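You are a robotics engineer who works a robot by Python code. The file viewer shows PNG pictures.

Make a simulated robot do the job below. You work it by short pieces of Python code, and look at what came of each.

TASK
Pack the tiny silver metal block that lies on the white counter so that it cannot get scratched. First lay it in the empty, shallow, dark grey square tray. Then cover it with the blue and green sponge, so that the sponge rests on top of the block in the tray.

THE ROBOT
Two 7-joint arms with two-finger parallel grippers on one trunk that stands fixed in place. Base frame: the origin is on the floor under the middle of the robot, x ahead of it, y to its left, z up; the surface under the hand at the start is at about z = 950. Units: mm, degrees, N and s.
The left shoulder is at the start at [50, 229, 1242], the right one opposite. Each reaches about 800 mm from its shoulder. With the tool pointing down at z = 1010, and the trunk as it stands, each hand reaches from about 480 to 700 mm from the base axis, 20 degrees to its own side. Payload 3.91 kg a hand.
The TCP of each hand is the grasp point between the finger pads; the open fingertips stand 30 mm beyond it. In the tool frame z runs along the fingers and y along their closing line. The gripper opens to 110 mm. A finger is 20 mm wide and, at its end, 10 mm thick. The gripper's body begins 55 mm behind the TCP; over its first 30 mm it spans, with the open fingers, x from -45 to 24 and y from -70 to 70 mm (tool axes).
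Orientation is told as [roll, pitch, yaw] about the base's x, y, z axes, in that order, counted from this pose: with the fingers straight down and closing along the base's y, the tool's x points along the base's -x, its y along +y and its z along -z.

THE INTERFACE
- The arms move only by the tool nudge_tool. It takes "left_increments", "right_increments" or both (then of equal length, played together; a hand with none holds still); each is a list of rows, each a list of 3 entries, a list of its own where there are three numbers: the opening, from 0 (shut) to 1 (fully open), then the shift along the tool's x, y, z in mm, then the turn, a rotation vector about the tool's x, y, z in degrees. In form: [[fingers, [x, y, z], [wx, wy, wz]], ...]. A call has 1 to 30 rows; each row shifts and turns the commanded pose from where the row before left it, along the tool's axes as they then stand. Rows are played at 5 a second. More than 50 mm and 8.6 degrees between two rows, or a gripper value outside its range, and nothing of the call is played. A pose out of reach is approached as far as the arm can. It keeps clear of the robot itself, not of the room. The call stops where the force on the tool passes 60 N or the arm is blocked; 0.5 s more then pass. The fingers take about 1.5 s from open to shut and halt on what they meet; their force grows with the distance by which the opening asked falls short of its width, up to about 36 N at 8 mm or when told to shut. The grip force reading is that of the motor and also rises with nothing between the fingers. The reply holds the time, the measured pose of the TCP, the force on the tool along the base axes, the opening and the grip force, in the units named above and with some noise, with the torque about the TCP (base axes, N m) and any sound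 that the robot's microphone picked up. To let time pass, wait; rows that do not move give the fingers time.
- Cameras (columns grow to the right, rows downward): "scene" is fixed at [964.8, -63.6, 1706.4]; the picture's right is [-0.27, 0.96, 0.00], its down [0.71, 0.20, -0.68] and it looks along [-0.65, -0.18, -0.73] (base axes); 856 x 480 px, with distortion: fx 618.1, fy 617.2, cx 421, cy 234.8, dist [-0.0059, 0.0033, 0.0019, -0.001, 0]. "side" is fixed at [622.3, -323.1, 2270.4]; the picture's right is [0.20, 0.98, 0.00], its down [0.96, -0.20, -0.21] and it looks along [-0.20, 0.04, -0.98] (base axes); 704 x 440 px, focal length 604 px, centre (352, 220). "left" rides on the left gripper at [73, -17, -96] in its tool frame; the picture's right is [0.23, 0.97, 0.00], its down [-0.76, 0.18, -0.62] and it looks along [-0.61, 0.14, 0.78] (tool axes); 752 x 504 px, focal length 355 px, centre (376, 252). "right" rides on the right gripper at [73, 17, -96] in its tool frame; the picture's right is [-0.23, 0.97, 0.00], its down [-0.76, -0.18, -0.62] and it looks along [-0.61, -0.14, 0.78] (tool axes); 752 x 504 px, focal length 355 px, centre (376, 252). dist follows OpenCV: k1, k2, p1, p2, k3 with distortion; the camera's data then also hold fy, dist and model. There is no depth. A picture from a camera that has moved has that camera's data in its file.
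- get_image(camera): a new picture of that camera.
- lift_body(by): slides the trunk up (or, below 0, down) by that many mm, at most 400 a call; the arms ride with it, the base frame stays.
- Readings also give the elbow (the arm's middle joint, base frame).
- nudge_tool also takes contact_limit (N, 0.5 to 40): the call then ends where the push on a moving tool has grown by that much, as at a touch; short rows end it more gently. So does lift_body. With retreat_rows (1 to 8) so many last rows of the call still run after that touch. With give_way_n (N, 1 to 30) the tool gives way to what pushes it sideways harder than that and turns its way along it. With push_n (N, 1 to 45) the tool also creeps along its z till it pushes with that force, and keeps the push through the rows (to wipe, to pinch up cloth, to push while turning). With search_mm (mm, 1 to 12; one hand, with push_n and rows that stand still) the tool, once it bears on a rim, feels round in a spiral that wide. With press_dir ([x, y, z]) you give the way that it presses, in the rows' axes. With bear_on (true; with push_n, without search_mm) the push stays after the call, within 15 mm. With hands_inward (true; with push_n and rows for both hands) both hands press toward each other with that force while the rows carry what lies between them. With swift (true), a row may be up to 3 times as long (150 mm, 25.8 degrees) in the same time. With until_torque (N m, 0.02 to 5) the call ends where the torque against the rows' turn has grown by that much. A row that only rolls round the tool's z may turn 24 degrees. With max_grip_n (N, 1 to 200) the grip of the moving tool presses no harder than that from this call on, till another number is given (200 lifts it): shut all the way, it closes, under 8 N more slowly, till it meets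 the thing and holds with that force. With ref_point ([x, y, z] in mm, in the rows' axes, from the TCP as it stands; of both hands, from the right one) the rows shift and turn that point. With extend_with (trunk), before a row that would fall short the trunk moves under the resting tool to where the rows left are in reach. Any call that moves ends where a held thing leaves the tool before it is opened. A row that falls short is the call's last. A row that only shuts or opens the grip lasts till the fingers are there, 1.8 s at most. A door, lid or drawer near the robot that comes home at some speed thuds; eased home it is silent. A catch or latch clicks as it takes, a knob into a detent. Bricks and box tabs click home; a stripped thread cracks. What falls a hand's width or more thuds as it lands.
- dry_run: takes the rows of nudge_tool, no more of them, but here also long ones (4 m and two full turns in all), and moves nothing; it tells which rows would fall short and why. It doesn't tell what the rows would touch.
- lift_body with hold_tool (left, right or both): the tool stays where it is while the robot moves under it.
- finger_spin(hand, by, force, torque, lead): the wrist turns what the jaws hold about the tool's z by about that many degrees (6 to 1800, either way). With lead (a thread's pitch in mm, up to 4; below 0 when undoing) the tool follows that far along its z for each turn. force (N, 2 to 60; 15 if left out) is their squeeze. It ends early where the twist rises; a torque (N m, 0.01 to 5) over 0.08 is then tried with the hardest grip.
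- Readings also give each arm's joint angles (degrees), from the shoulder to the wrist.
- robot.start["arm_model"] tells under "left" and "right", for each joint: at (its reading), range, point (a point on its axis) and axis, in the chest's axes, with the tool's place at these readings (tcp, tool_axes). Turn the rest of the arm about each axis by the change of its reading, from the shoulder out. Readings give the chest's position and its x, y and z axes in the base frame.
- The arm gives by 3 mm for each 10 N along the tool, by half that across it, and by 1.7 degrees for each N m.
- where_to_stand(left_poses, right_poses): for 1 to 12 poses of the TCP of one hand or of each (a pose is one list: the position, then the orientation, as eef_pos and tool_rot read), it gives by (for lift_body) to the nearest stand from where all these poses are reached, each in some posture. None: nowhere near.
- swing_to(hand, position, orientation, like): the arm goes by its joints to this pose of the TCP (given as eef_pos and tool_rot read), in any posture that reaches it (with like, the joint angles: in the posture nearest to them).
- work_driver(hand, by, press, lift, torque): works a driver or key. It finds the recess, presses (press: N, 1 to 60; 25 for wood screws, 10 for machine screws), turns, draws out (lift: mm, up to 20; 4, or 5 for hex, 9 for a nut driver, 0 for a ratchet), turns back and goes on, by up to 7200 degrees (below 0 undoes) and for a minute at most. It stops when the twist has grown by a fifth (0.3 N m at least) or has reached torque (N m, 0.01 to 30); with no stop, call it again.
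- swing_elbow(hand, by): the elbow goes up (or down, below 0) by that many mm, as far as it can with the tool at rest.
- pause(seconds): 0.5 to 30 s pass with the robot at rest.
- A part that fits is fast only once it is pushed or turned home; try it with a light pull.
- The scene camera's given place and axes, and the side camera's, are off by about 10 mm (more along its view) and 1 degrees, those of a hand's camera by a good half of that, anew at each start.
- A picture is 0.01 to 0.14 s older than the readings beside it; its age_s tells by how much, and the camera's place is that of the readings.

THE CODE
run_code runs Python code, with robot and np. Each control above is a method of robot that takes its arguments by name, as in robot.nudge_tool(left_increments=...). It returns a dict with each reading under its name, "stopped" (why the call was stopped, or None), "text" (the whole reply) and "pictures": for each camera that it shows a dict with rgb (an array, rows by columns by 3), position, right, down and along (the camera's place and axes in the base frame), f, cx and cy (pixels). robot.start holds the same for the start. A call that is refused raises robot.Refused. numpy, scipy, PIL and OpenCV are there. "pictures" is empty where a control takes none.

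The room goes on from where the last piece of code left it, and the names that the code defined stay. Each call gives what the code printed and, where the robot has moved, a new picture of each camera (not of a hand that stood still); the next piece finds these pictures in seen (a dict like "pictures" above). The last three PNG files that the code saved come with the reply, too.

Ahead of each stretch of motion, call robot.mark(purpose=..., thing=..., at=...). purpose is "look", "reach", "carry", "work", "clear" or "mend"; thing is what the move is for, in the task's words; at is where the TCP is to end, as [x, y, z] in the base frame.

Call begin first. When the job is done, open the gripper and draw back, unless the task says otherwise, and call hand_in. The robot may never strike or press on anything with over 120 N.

Request:
begin()

```text
The code runs in /workdir/runs/start0.
time: 0.0
left_eef_pos: [409.7, -69.6, 1158.1]
left_tool_rot: [0.0, 0.0, 0.0]
left_force: [0.0, 0.6, 0.2]
left_wrist_torque: [-0.02, 0.03, 0.0]
left_grip_width: 110.1
left_grasp_force: 0.1
left_joint angles: [104.8, 2.8, -88.1, 84.1, -75.6, 94.1, -97.9]
left_elbow: [348.0, 222.9, 1323.3]
right_eef_pos: [387.0, -447.0, 1260.1]
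right_tool_rot: [-0.2, 0.1, 0.0]
right_force: [-0.4, 0.0, 0.5]
right_wrist_torque: [-0.03, -0.02, 0.0]
right_grip_width: 110.1
right_grasp_force: 0.0
right_joint angles: [104.3, -13.0, 68.3, 92.2, 73.8, 113.5, 94.7]
right_elbow: [343.6, -175.4, 1326.9]
trunk travel left (down, up): [-462.0, 41.0]
chest position: [-0.6, -0.5, 1242.8]
chest axes: [[1.0, 0.0, 0.0], [0.0, 1.0, 0.0], [0.0, 0.0, 1.0]]
at 0 s; pictures: scene, right, left, side
```

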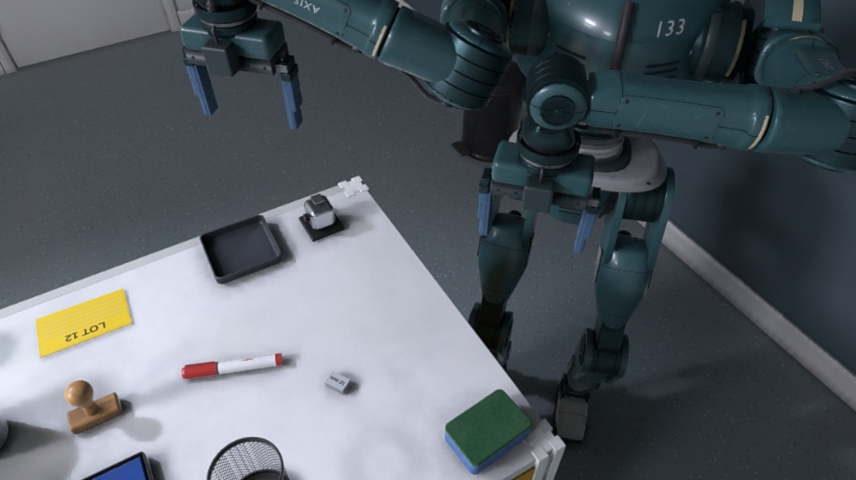

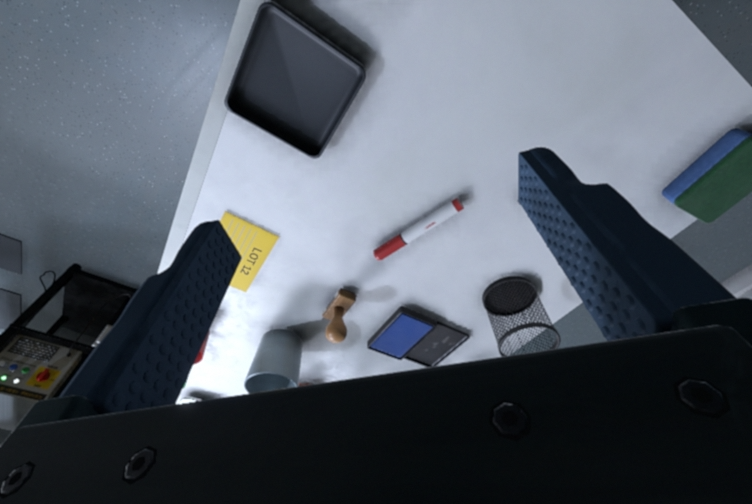

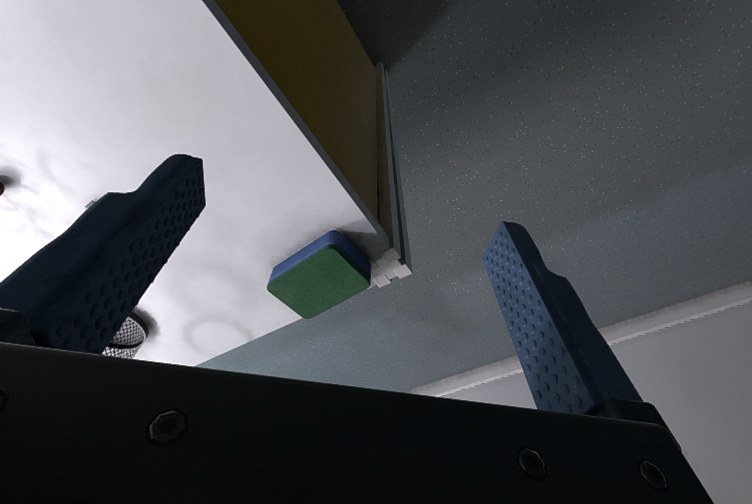

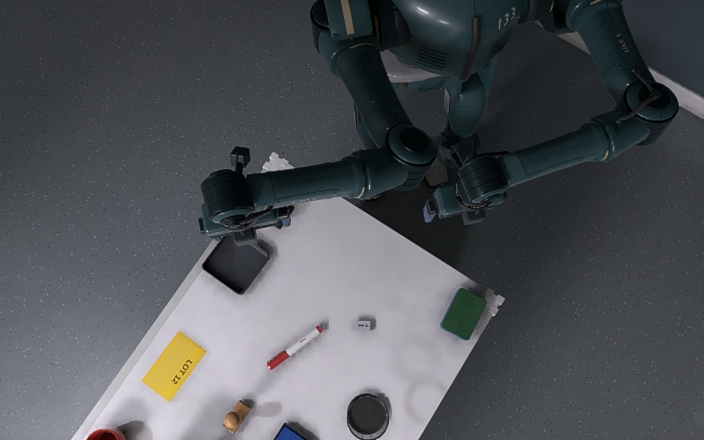

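```python
from PIL import Image
import cv2
P=robot.start['pictures']
print(robot.start.keys())
for k,p in P.items():
    print(k,{a:b for a,b in p.items() if a!='rgb'})
def crop(p,box,s,name):
    im=Image.fromarray(np.array(p['rgb']).astype(np.uint8)).crop(box)
    im=im.resize((im.width*s,im.height*s),Image.BICUBIC); im.save(name)
crop(P['scene'],(300,350,380,410),12,'a.png')
crop(P['scene'],(180,160,400,300),5,'b.png')
crop(P['side'],(335,300,395,350),14,'c.png')
print(robot.start['arm_model'])
```

```text
dict_keys(['stopped', 'text', 'time', 'left_eef_pos', 'left_tool_rot', 'left_force', 'left_wrist_torque', 'left_grip_width', 'left_grasp_force', 'left_joint angles', 'left_elbow', 'right_eef_pos', 'right_tool_rot', 'right_force', 'right_wrist_torque', 'right_grip_width', 'right_grasp_force', 'right_joint angles', 'right_elbow', 'trunk travel left (down, up)', 'chest position', 'chest axes', 'pictures', 'arm_model'])
scene {'position': array([ 964.8,  -63.6, 1706.4]), 'right': array([-0.269 ,  0.9631,  0.    ]), 'down': array([ 0.7065,  0.1974, -0.6796]), 'along': array([-0.6546, -0.1828, -0.7336]), 'f': 618.1, 'cx': 421.0, 'cy': 234.8, 'fy': 617.2, 'dist': array([-0.0059,  0.0033,  0.0019, -0.001 ,  0.    ]), 'model': 'radial', 'age_s': 0.07}
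right {'position': array([ 314.5, -431.9, 1356. ]), 'right': array([ 2.267e-01,  9.740e-01, -1.000e-04]), 'down': array([ 0.7618, -0.1772,  0.6232]), 'along': array([ 0.6069, -0.1414, -0.7821]), 'f': 355.2, 'cx': 376.0, 'cy': 252.0, 'age_s': 0.085}
left {'position': array([ 337.9,  -85.5, 1255.2]), 'right': array([-2.272e-01,  9.739e-01, -4.000e-04]), 'down': array([0.762 , 0.1781, 0.6225]), 'along': array([ 0.6063,  0.1411, -0.7825]), 'f': 355.2, 'cx': 376.0, 'cy': 252.0, 'age_s': 0.067}
side {'position': array([ 622.3, -323.1, 2270.4]), 'right': array([0.2039, 0.979 , 0.    ]), 'down': array([ 0.9582, -0.1995, -0.2052]), 'along': array([-0.2009,  0.0418, -0.9787]), 'f': 604.4, 'cx': 352.0, 'cy': 220.0, 'age_s': 0.091}
{'left': {'at': [104.77, 2.81, -88.08, 84.08, -75.56, 94.06, -97.95], 'range': [[-66.0, 170.0], [-23.0, 147.0], [-147.0, 147.0], [2.0, 144.0], [-164.0, 164.0], [-115.0, 115.0], [-172.0, 172.0]], 'point': [[50.0, 164.6, 0.0], [50.0, 229.0, 0.0], [139.8, 233.6, 23.7], [350.2, 224.2, 79.9], [382.6, 132.4, 91.6], [410.8, -69.1, 106.1], [410.8, -69.1, 51.1]], 'axis': [[0.0, -1.0, 0.0], [-0.255, 0.0, 0.9669], [-0.9658, -0.0491, -0.2547], [0.2565, -0.0335, -0.966], [-0.1382, 0.9879, -0.071], [0.9904, 0.1386, 0.0], [-0.0001, 0.0001, 1.0]], 'slides': [False, False, False, False, False, False, False], 'tcp': [410.8, -69.1, -83.9], 'tool_axes': [[-1.0, -0.0003, -0.0001], [-0.0003, 1.0, -0.0001], [0.0001, -0.0001, -1.0]]}, 'right': {'at': [104.3, -13.02, 68.33, 92.19, 73.79, 113.53, 94.73], 'range': [[-66.0, 170.0], [-23.0, 147.0], [-147.0, 147.0], [2.0, 144.0], [-164.0, 164.0], [-115.0, 115.0], [-172.0, 172.0]], 'point': [[50.0, -164.6, 0.0], [50.0, -229.0, 0.0], [137.8, -208.0, 22.4], [344.9, -177.3, 82.8], [371.1, -261.1, 126.3], [386.5, -447.4, 208.0], [386.5, -447.5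, 153.0]], 'axis': [[0.0, -1.0, 0.0], [0.2471, 0.0, -0.969], [0.9441, 0.2253, 0.2407], [0.3102, -0.3598, -0.88], [0.0756, -0.9134, 0.4001], [0.9966, 0.0826, 0.0003], [0.0004, -0.001, -1.0]], 'slides': [False, False, False, False, False, False, False], 'tcp': [386.6, -447.6, 18.0], 'tool_axes': [[-1.0, -0.0001, -0.0004], [-0.0001, 1.0, -0.001], [0.0004, -0.001, -1.0]]}}
at 0 s; pictures: a.png, b.png, c.png
```

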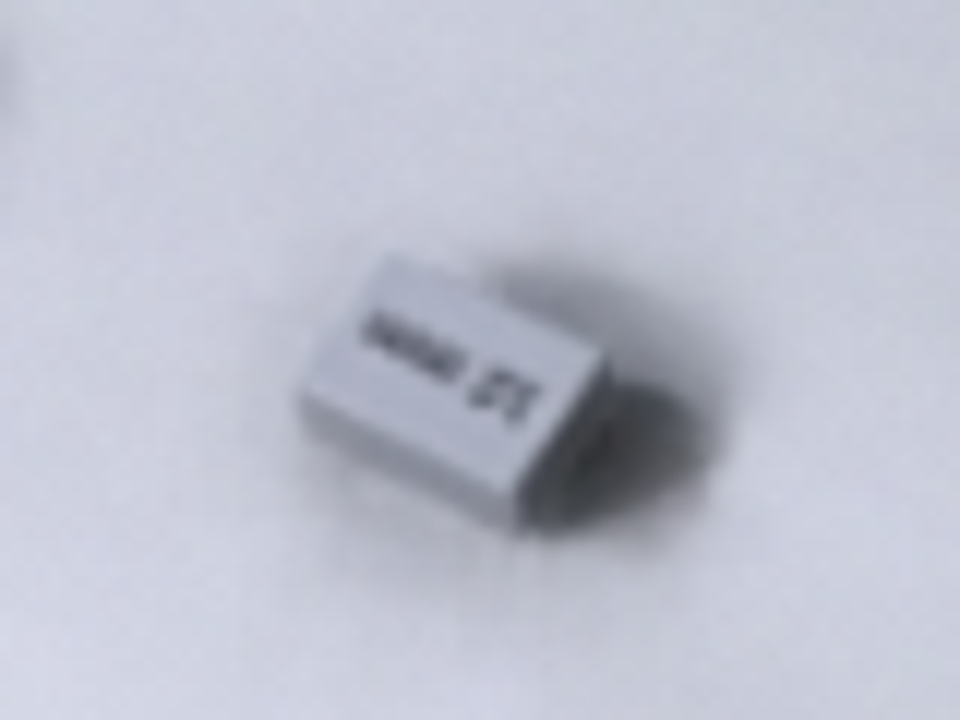

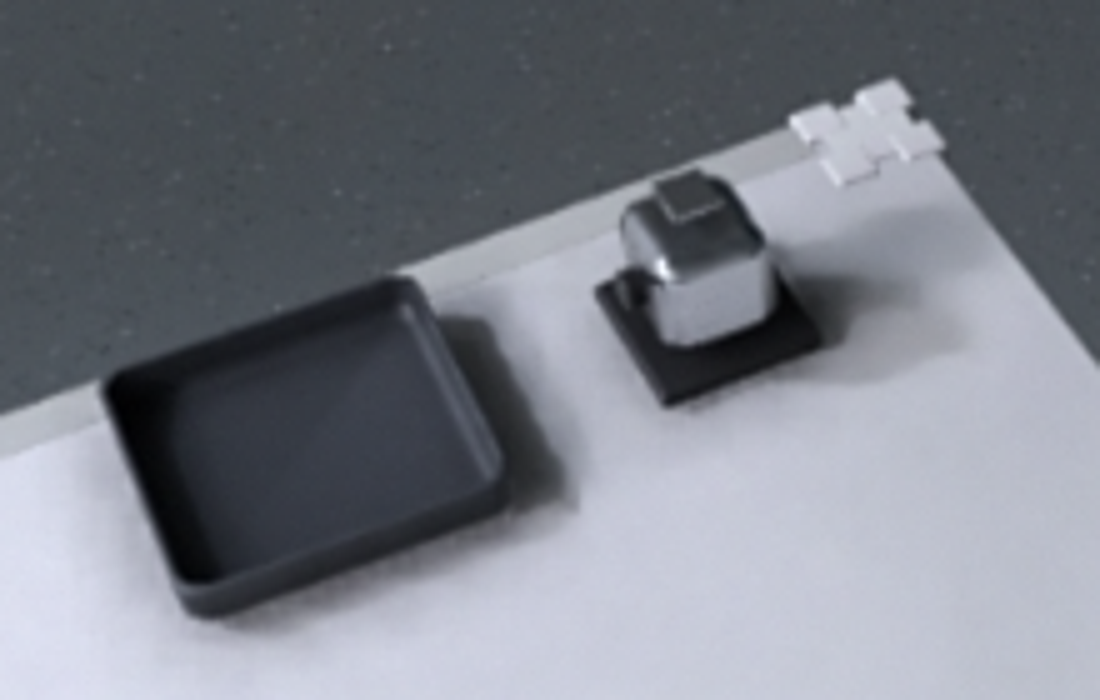

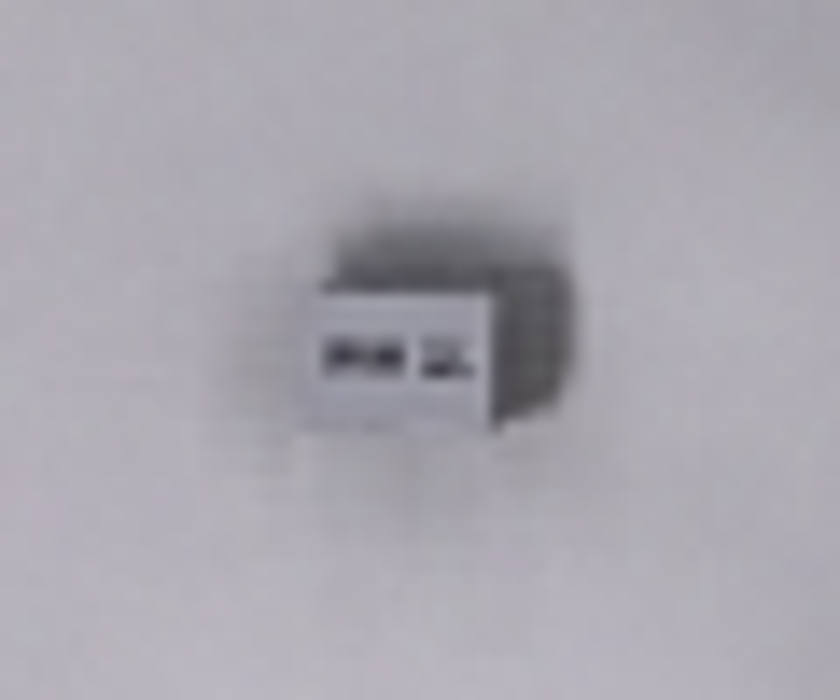

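```python
crop(P['scene'],(430,375,580,480),7,'a.png')
crop(P['side'],(425,270,520,350),10,'b.png')
crop(P['left'],(255,215,425,330),6,'c.png')
```

```text
at 0 s; pictures: a.png, b.png, c.png
```

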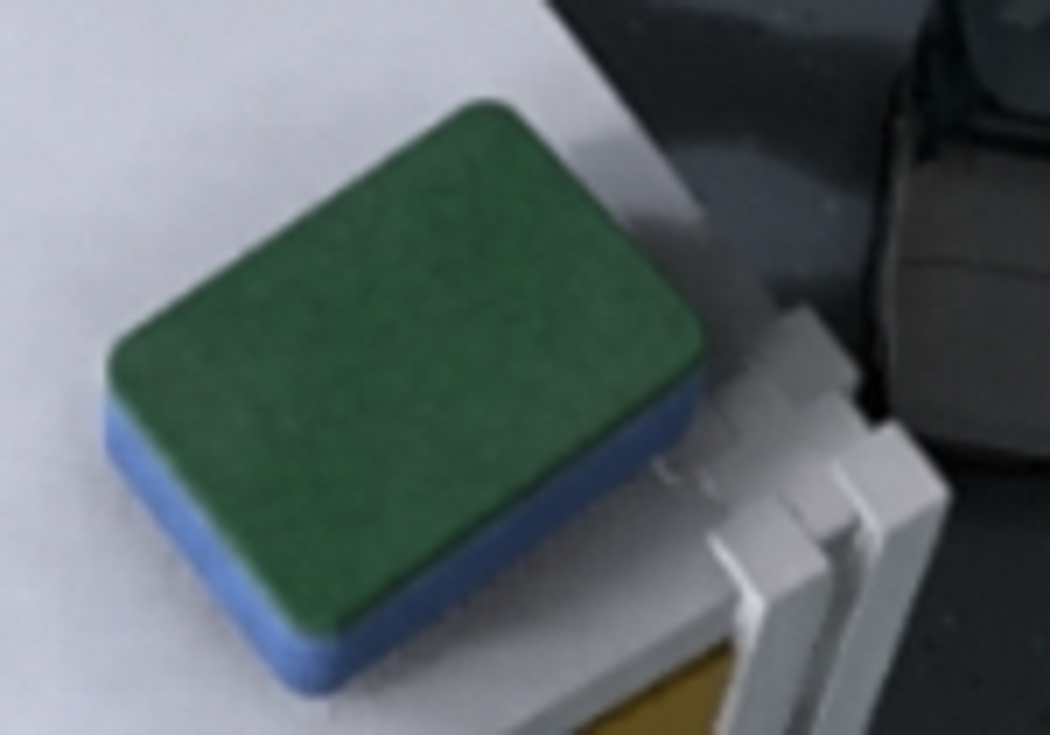

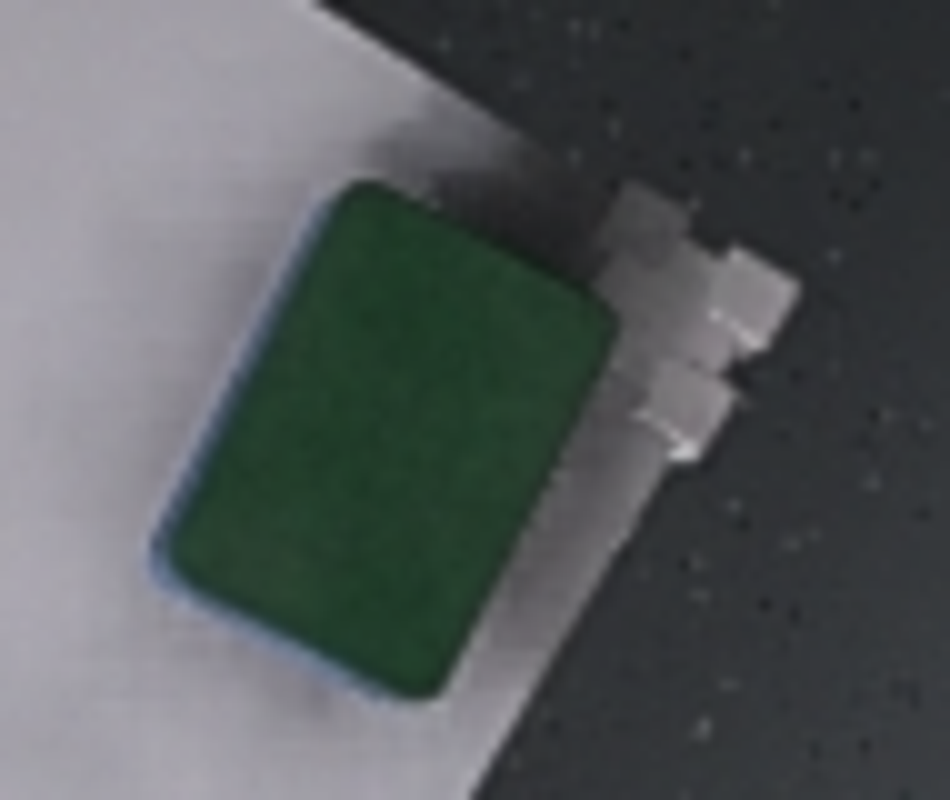

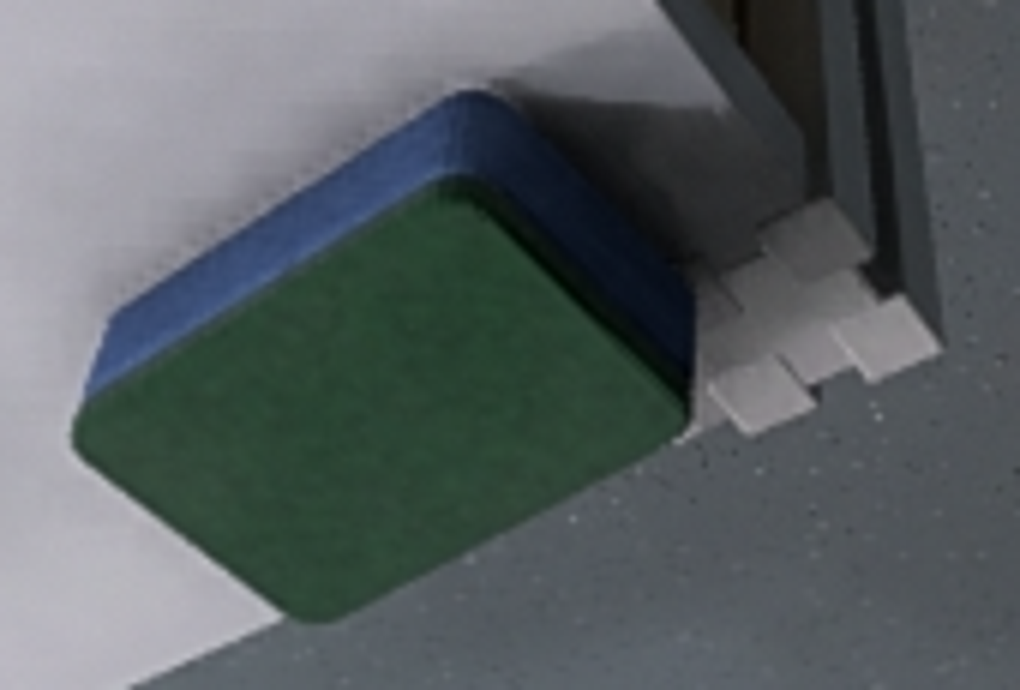

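```python
crop(P['side'],(190,210,290,310),9,'a.png')
crop(P['right'],(200,0,400,170),5,'b.png')
crop(P['scene'],(190,205,300,295),10,'c.png')
```

```text
at 0 s; pictures: a.png, b.png, c.png
```

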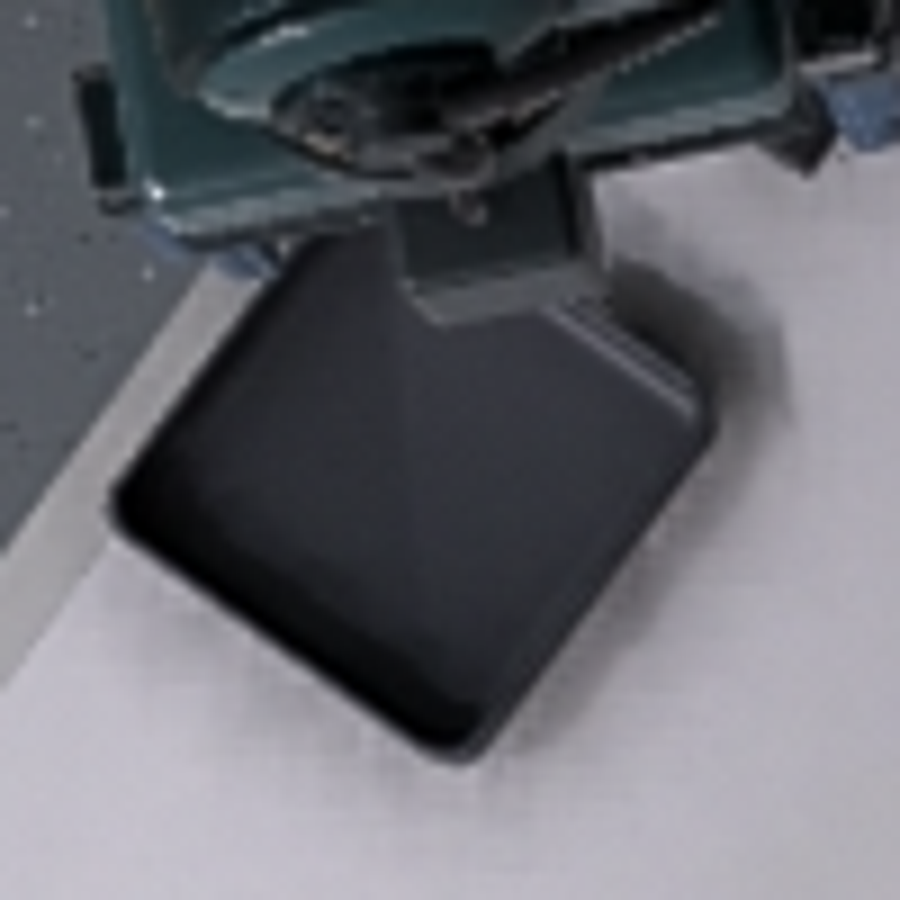

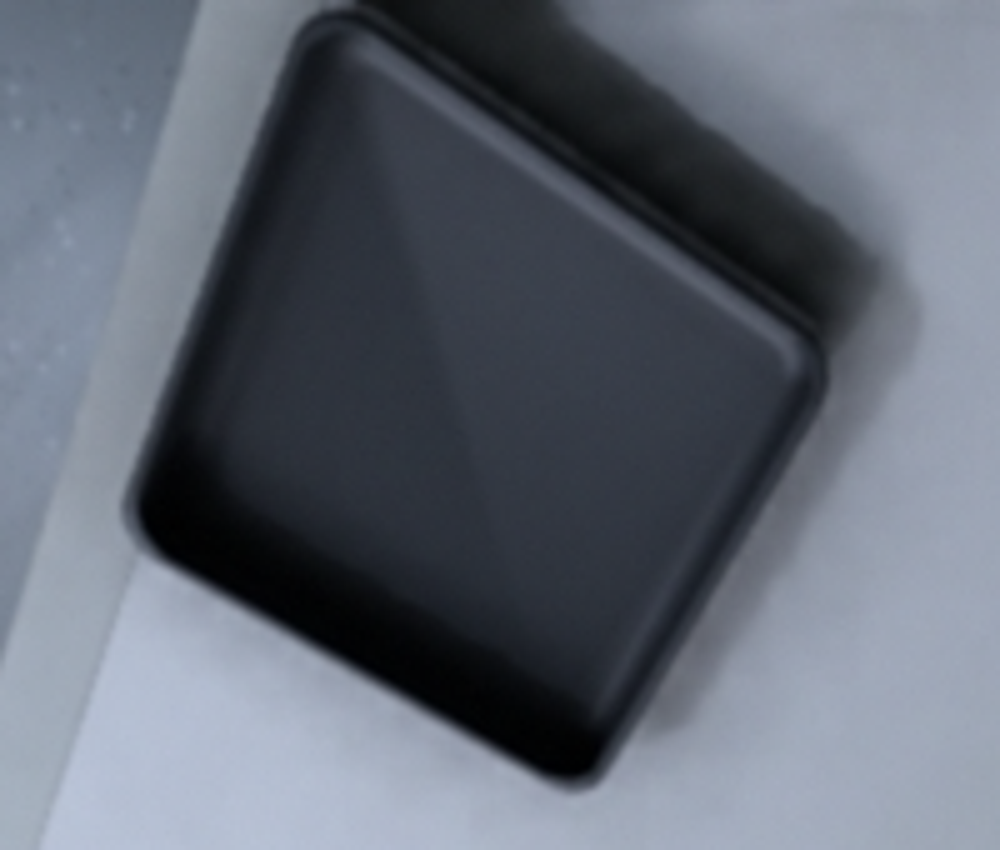

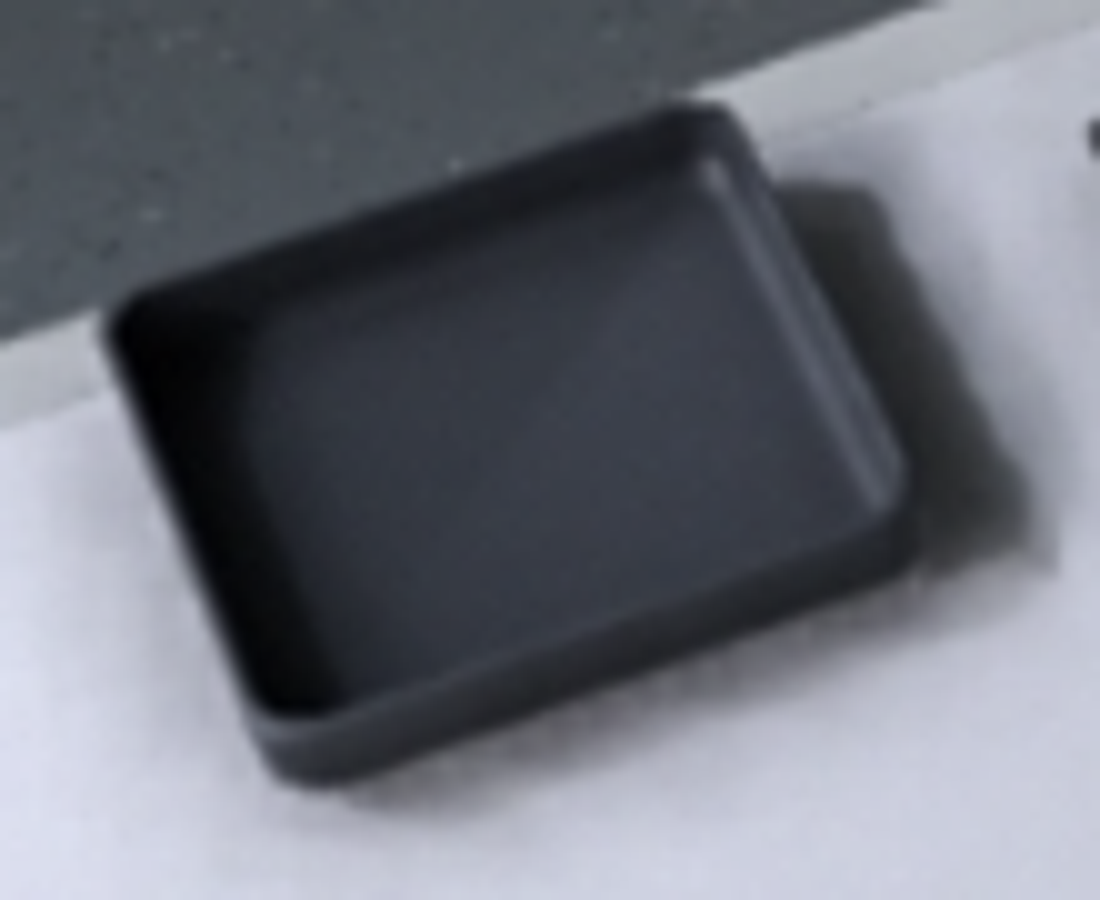

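```python
from scipy.spatial.transform import Rotation as Rot
def ray(p,u,v):
    if 'dist' in p:
        K=np.array([[p['f'],0,p['cx']],[0,p['fy'],p['cy']],[0,0,1]])
        x,y=cv2.undistortPoints(np.array([[[u,v]]],float),K,np.array(p['dist']))[0,0]
    else:
        x,y=(u-p['cx'])/p['f'],(v-p['cy'])/p['f']
    d=np.array(p['along'])+x*np.array(p['right'])+y*np.array(p['down'])
    return np.array(p['position'],float),d/np.linalg.norm(d)
def onz(p,u,v,z):
    o,d=ray(p,u,v); return o+d*(z-o[2])/d[2]
def proj(p,X):
    d=np.array(X,float)-p['position']
    x,y=d@p['right']/(d@p['along']),d@p['down']/(d@p['along'])
    if 'dist' in p:
        k1,k2,p1,p2,k3=p['dist']; r=x*x+y*y; g=1+k1*r+k2*r*r+k3*r**3
        x,y=x*g+2*p1*x*y+p2*(r+2*x*x), y*g+p1*(r+2*y*y)+2*p2*x*y
    return np.array([p['cx']+p['f']*x,p['cy']+p.get('fy',p['f'])*y])
def tri(obs):
    A=np.zeros((3,3));b=np.zeros(3)
    for p,u,v in obs:
        o,d=ray(p,u,v);M=np.eye(3)-np.outer(d,d);A+=M;b+=M@o
    X=np.linalg.solve(A,b)
    return X,[np.round(proj(p,X)-[u,v],1) for p,u,v in obs]
np.set_printoptions(precision=1,suppress=True)
sc,sd,le,ri=P['scene'],P['side'],P['left'],P['right']
print('block',tri([(sc,300+455/12,350+372/12),(sd,335+398/14,300+360/14)]))
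print('sponge',tri([(sc,430+408/7,375+355/7),(sd,425+39.2,270+44),(le,255+385/6,215+412/6)]))
print('tray corner',tri([(sc,190+28,205+72.5),(sd,190+455/9,210+755/9),(ri,200+580/5,785/5)]))
print('tray corner',tri([(sc,190+10.5,205+32),(sd,190+110/9,210+510/9),(ri,200+128/5,520/5)]))
print('tray corner',tri([(sc,190+90.5,205+49),(sd,190+715/9,210+420/9),(ri,200+822/5,370/5)]))
crop(sc,(20,270,300,440),4,'a.png')
crop(sd,(130,310,340,440),5,'b.png')
crop(ri,(200,180,480,370),4,'c.png')
```

```text
block (array([ 583.4, -289.1,  949.4]), [array([-0.7,  0.2]), array([ 0.3, -0.4])])
sponge (array([605.6, -79.7, 981.1]), [array([-2.3, -1.6]), array([-0.9,  0.8]), array([5. , 0.6])])
tray corner (array([ 465.4, -536.6,  955. ]), [array([-2.9, -1.3]), array([0.3, 0.9]), array([ 2.8, -3.4])])
tray corner (array([ 388.1, -612.8,  946.8]), [array([-2.7, -1.8]), array([-0.7,  1. ]), array([ 5.3, -3.9])])
tray corner (array([ 394.4, -461.2,  951.7]), [array([-1.5,  0.3]), array([ 0. , -0.4]), array([ 1.6, -1. ])])
at 0 s; pictures: a.png, b.png, c.png
```

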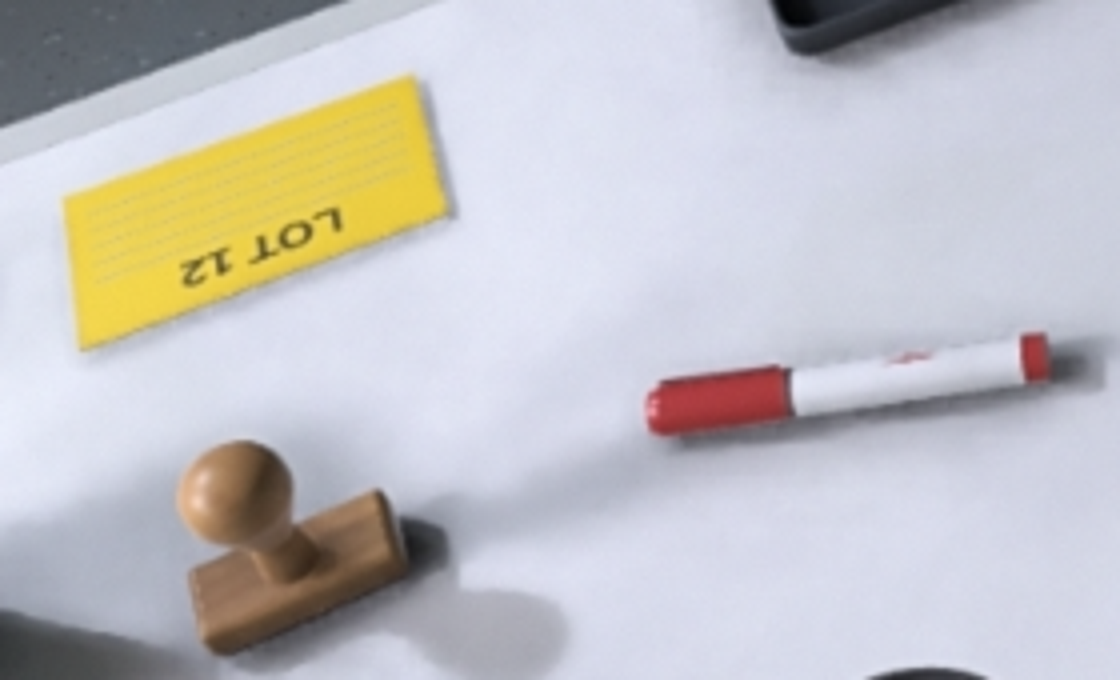

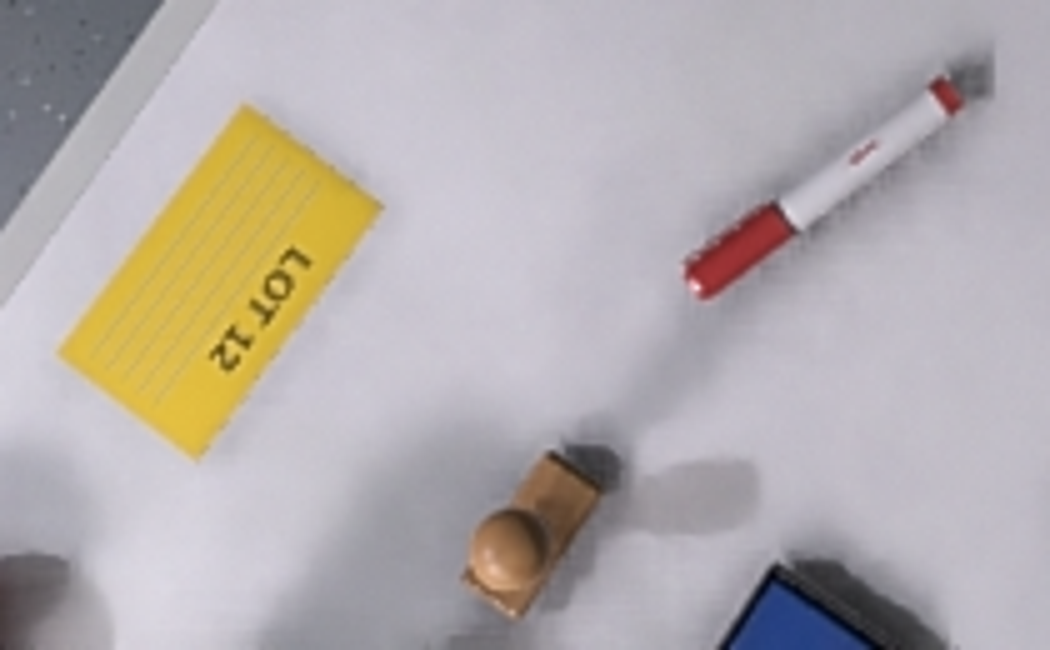

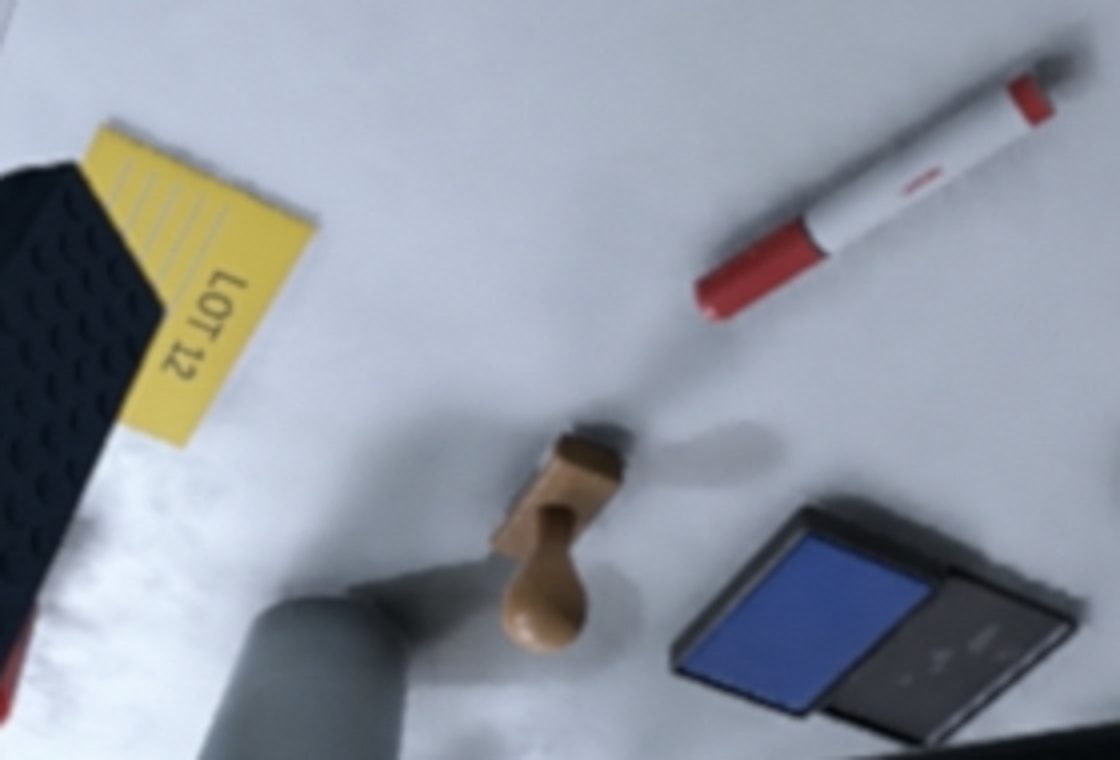

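```python
from PIL import ImageDraw
R0=np.diag([-1.,1,-1])
def Rof(rpy): return Rot.from_euler('xyz',rpy,degrees=True).as_matrix()@R0
def tips(r,h):
    T=np.array(r[h+'_eef_pos']);R=Rof(r[h+'_tool_rot']);w=r[h+'_grip_width']/2
    return [T+R@np.array([x,s*(w+t),30]) for s in(-1,1) for x,t in((-10,0),(10,0),(10,10),(-10,10))]
def cropo(p,box,s,name,pts=(),gam=1.0):
    a=np.array(p['rgb']).astype(float)
    a=(255*(a/255)**gam).astype(np.uint8)
    im=Image.fromarray(a).crop(box)
    im=im.resize((im.width*s,im.height*s),Image.BICUBIC); d=ImageDraw.Draw(im)
    for X in pts:
        u,v=proj(p,X);u=(u-box[0])*s;v=(v-box[1])*s
        d.ellipse([u-2,v-2,u+2,v+2],fill=(255,0,0))
    im.save(name)
S=robot.start
cropo(sc,(170,40,320,140),7,'a.png',tips(S,'right'),.7)
cropo(sc,(460,170,610,270),7,'b.png',tips(S,'left'),.7)
cropo(sd,(405,170,525,240),9,'c.png',tips(S,'left'),.7)
```

```text
at 0 s; pictures: a.png, b.png, c.png
```

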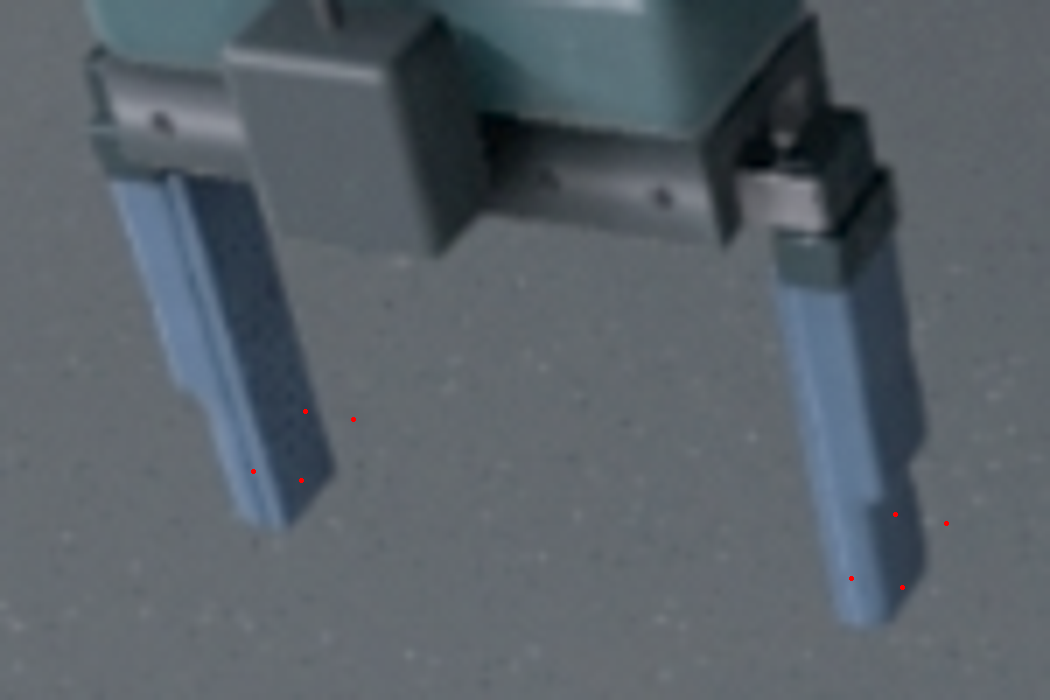

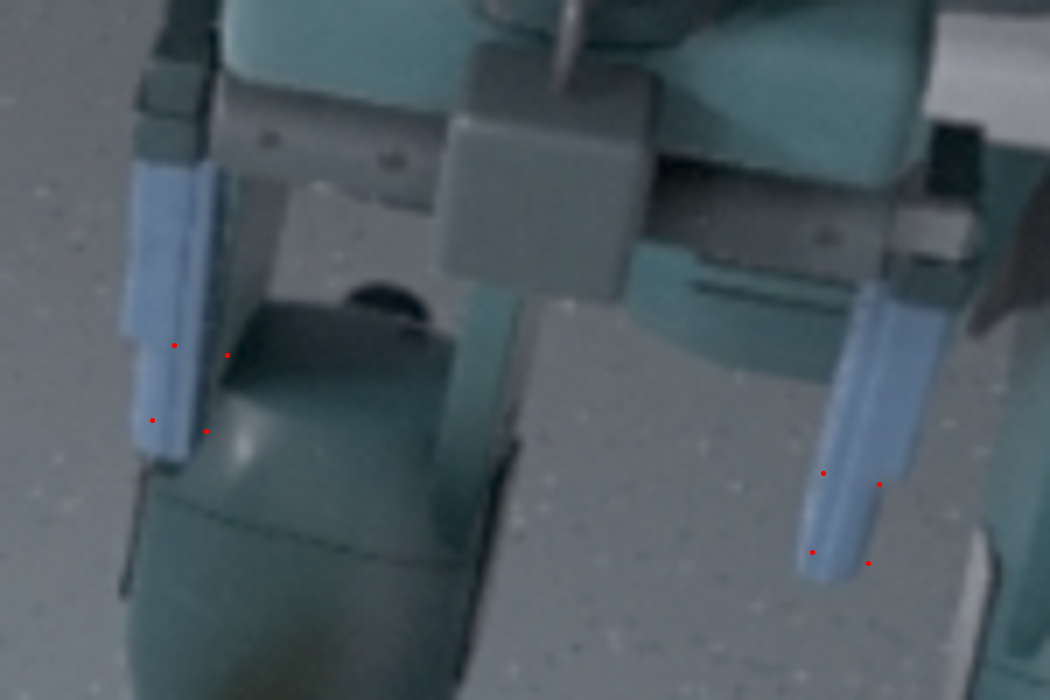

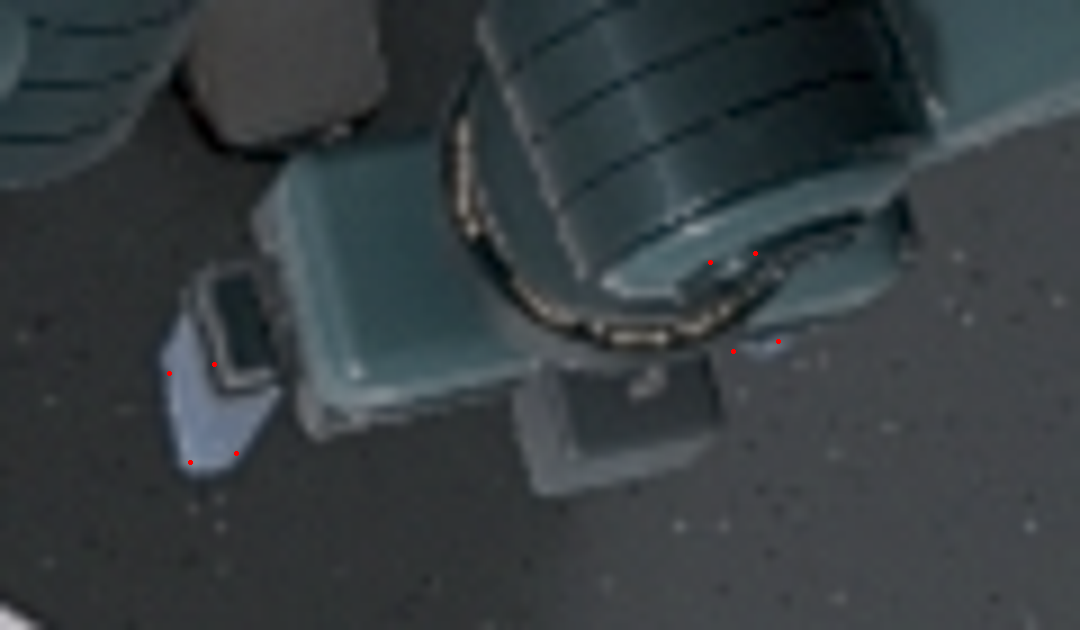

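```python
cropo(le,(0,100,752,450),2,'a.png',tips(S,'left'),.6)
cropo(ri,(0,100,752,450),2,'b.png',tips(S,'right'),.6)
cropo(sd,(250,140,310,190),14,'c.png',[],1)
```

```text
at 0 s; pictures: a.png, b.png, c.png
```

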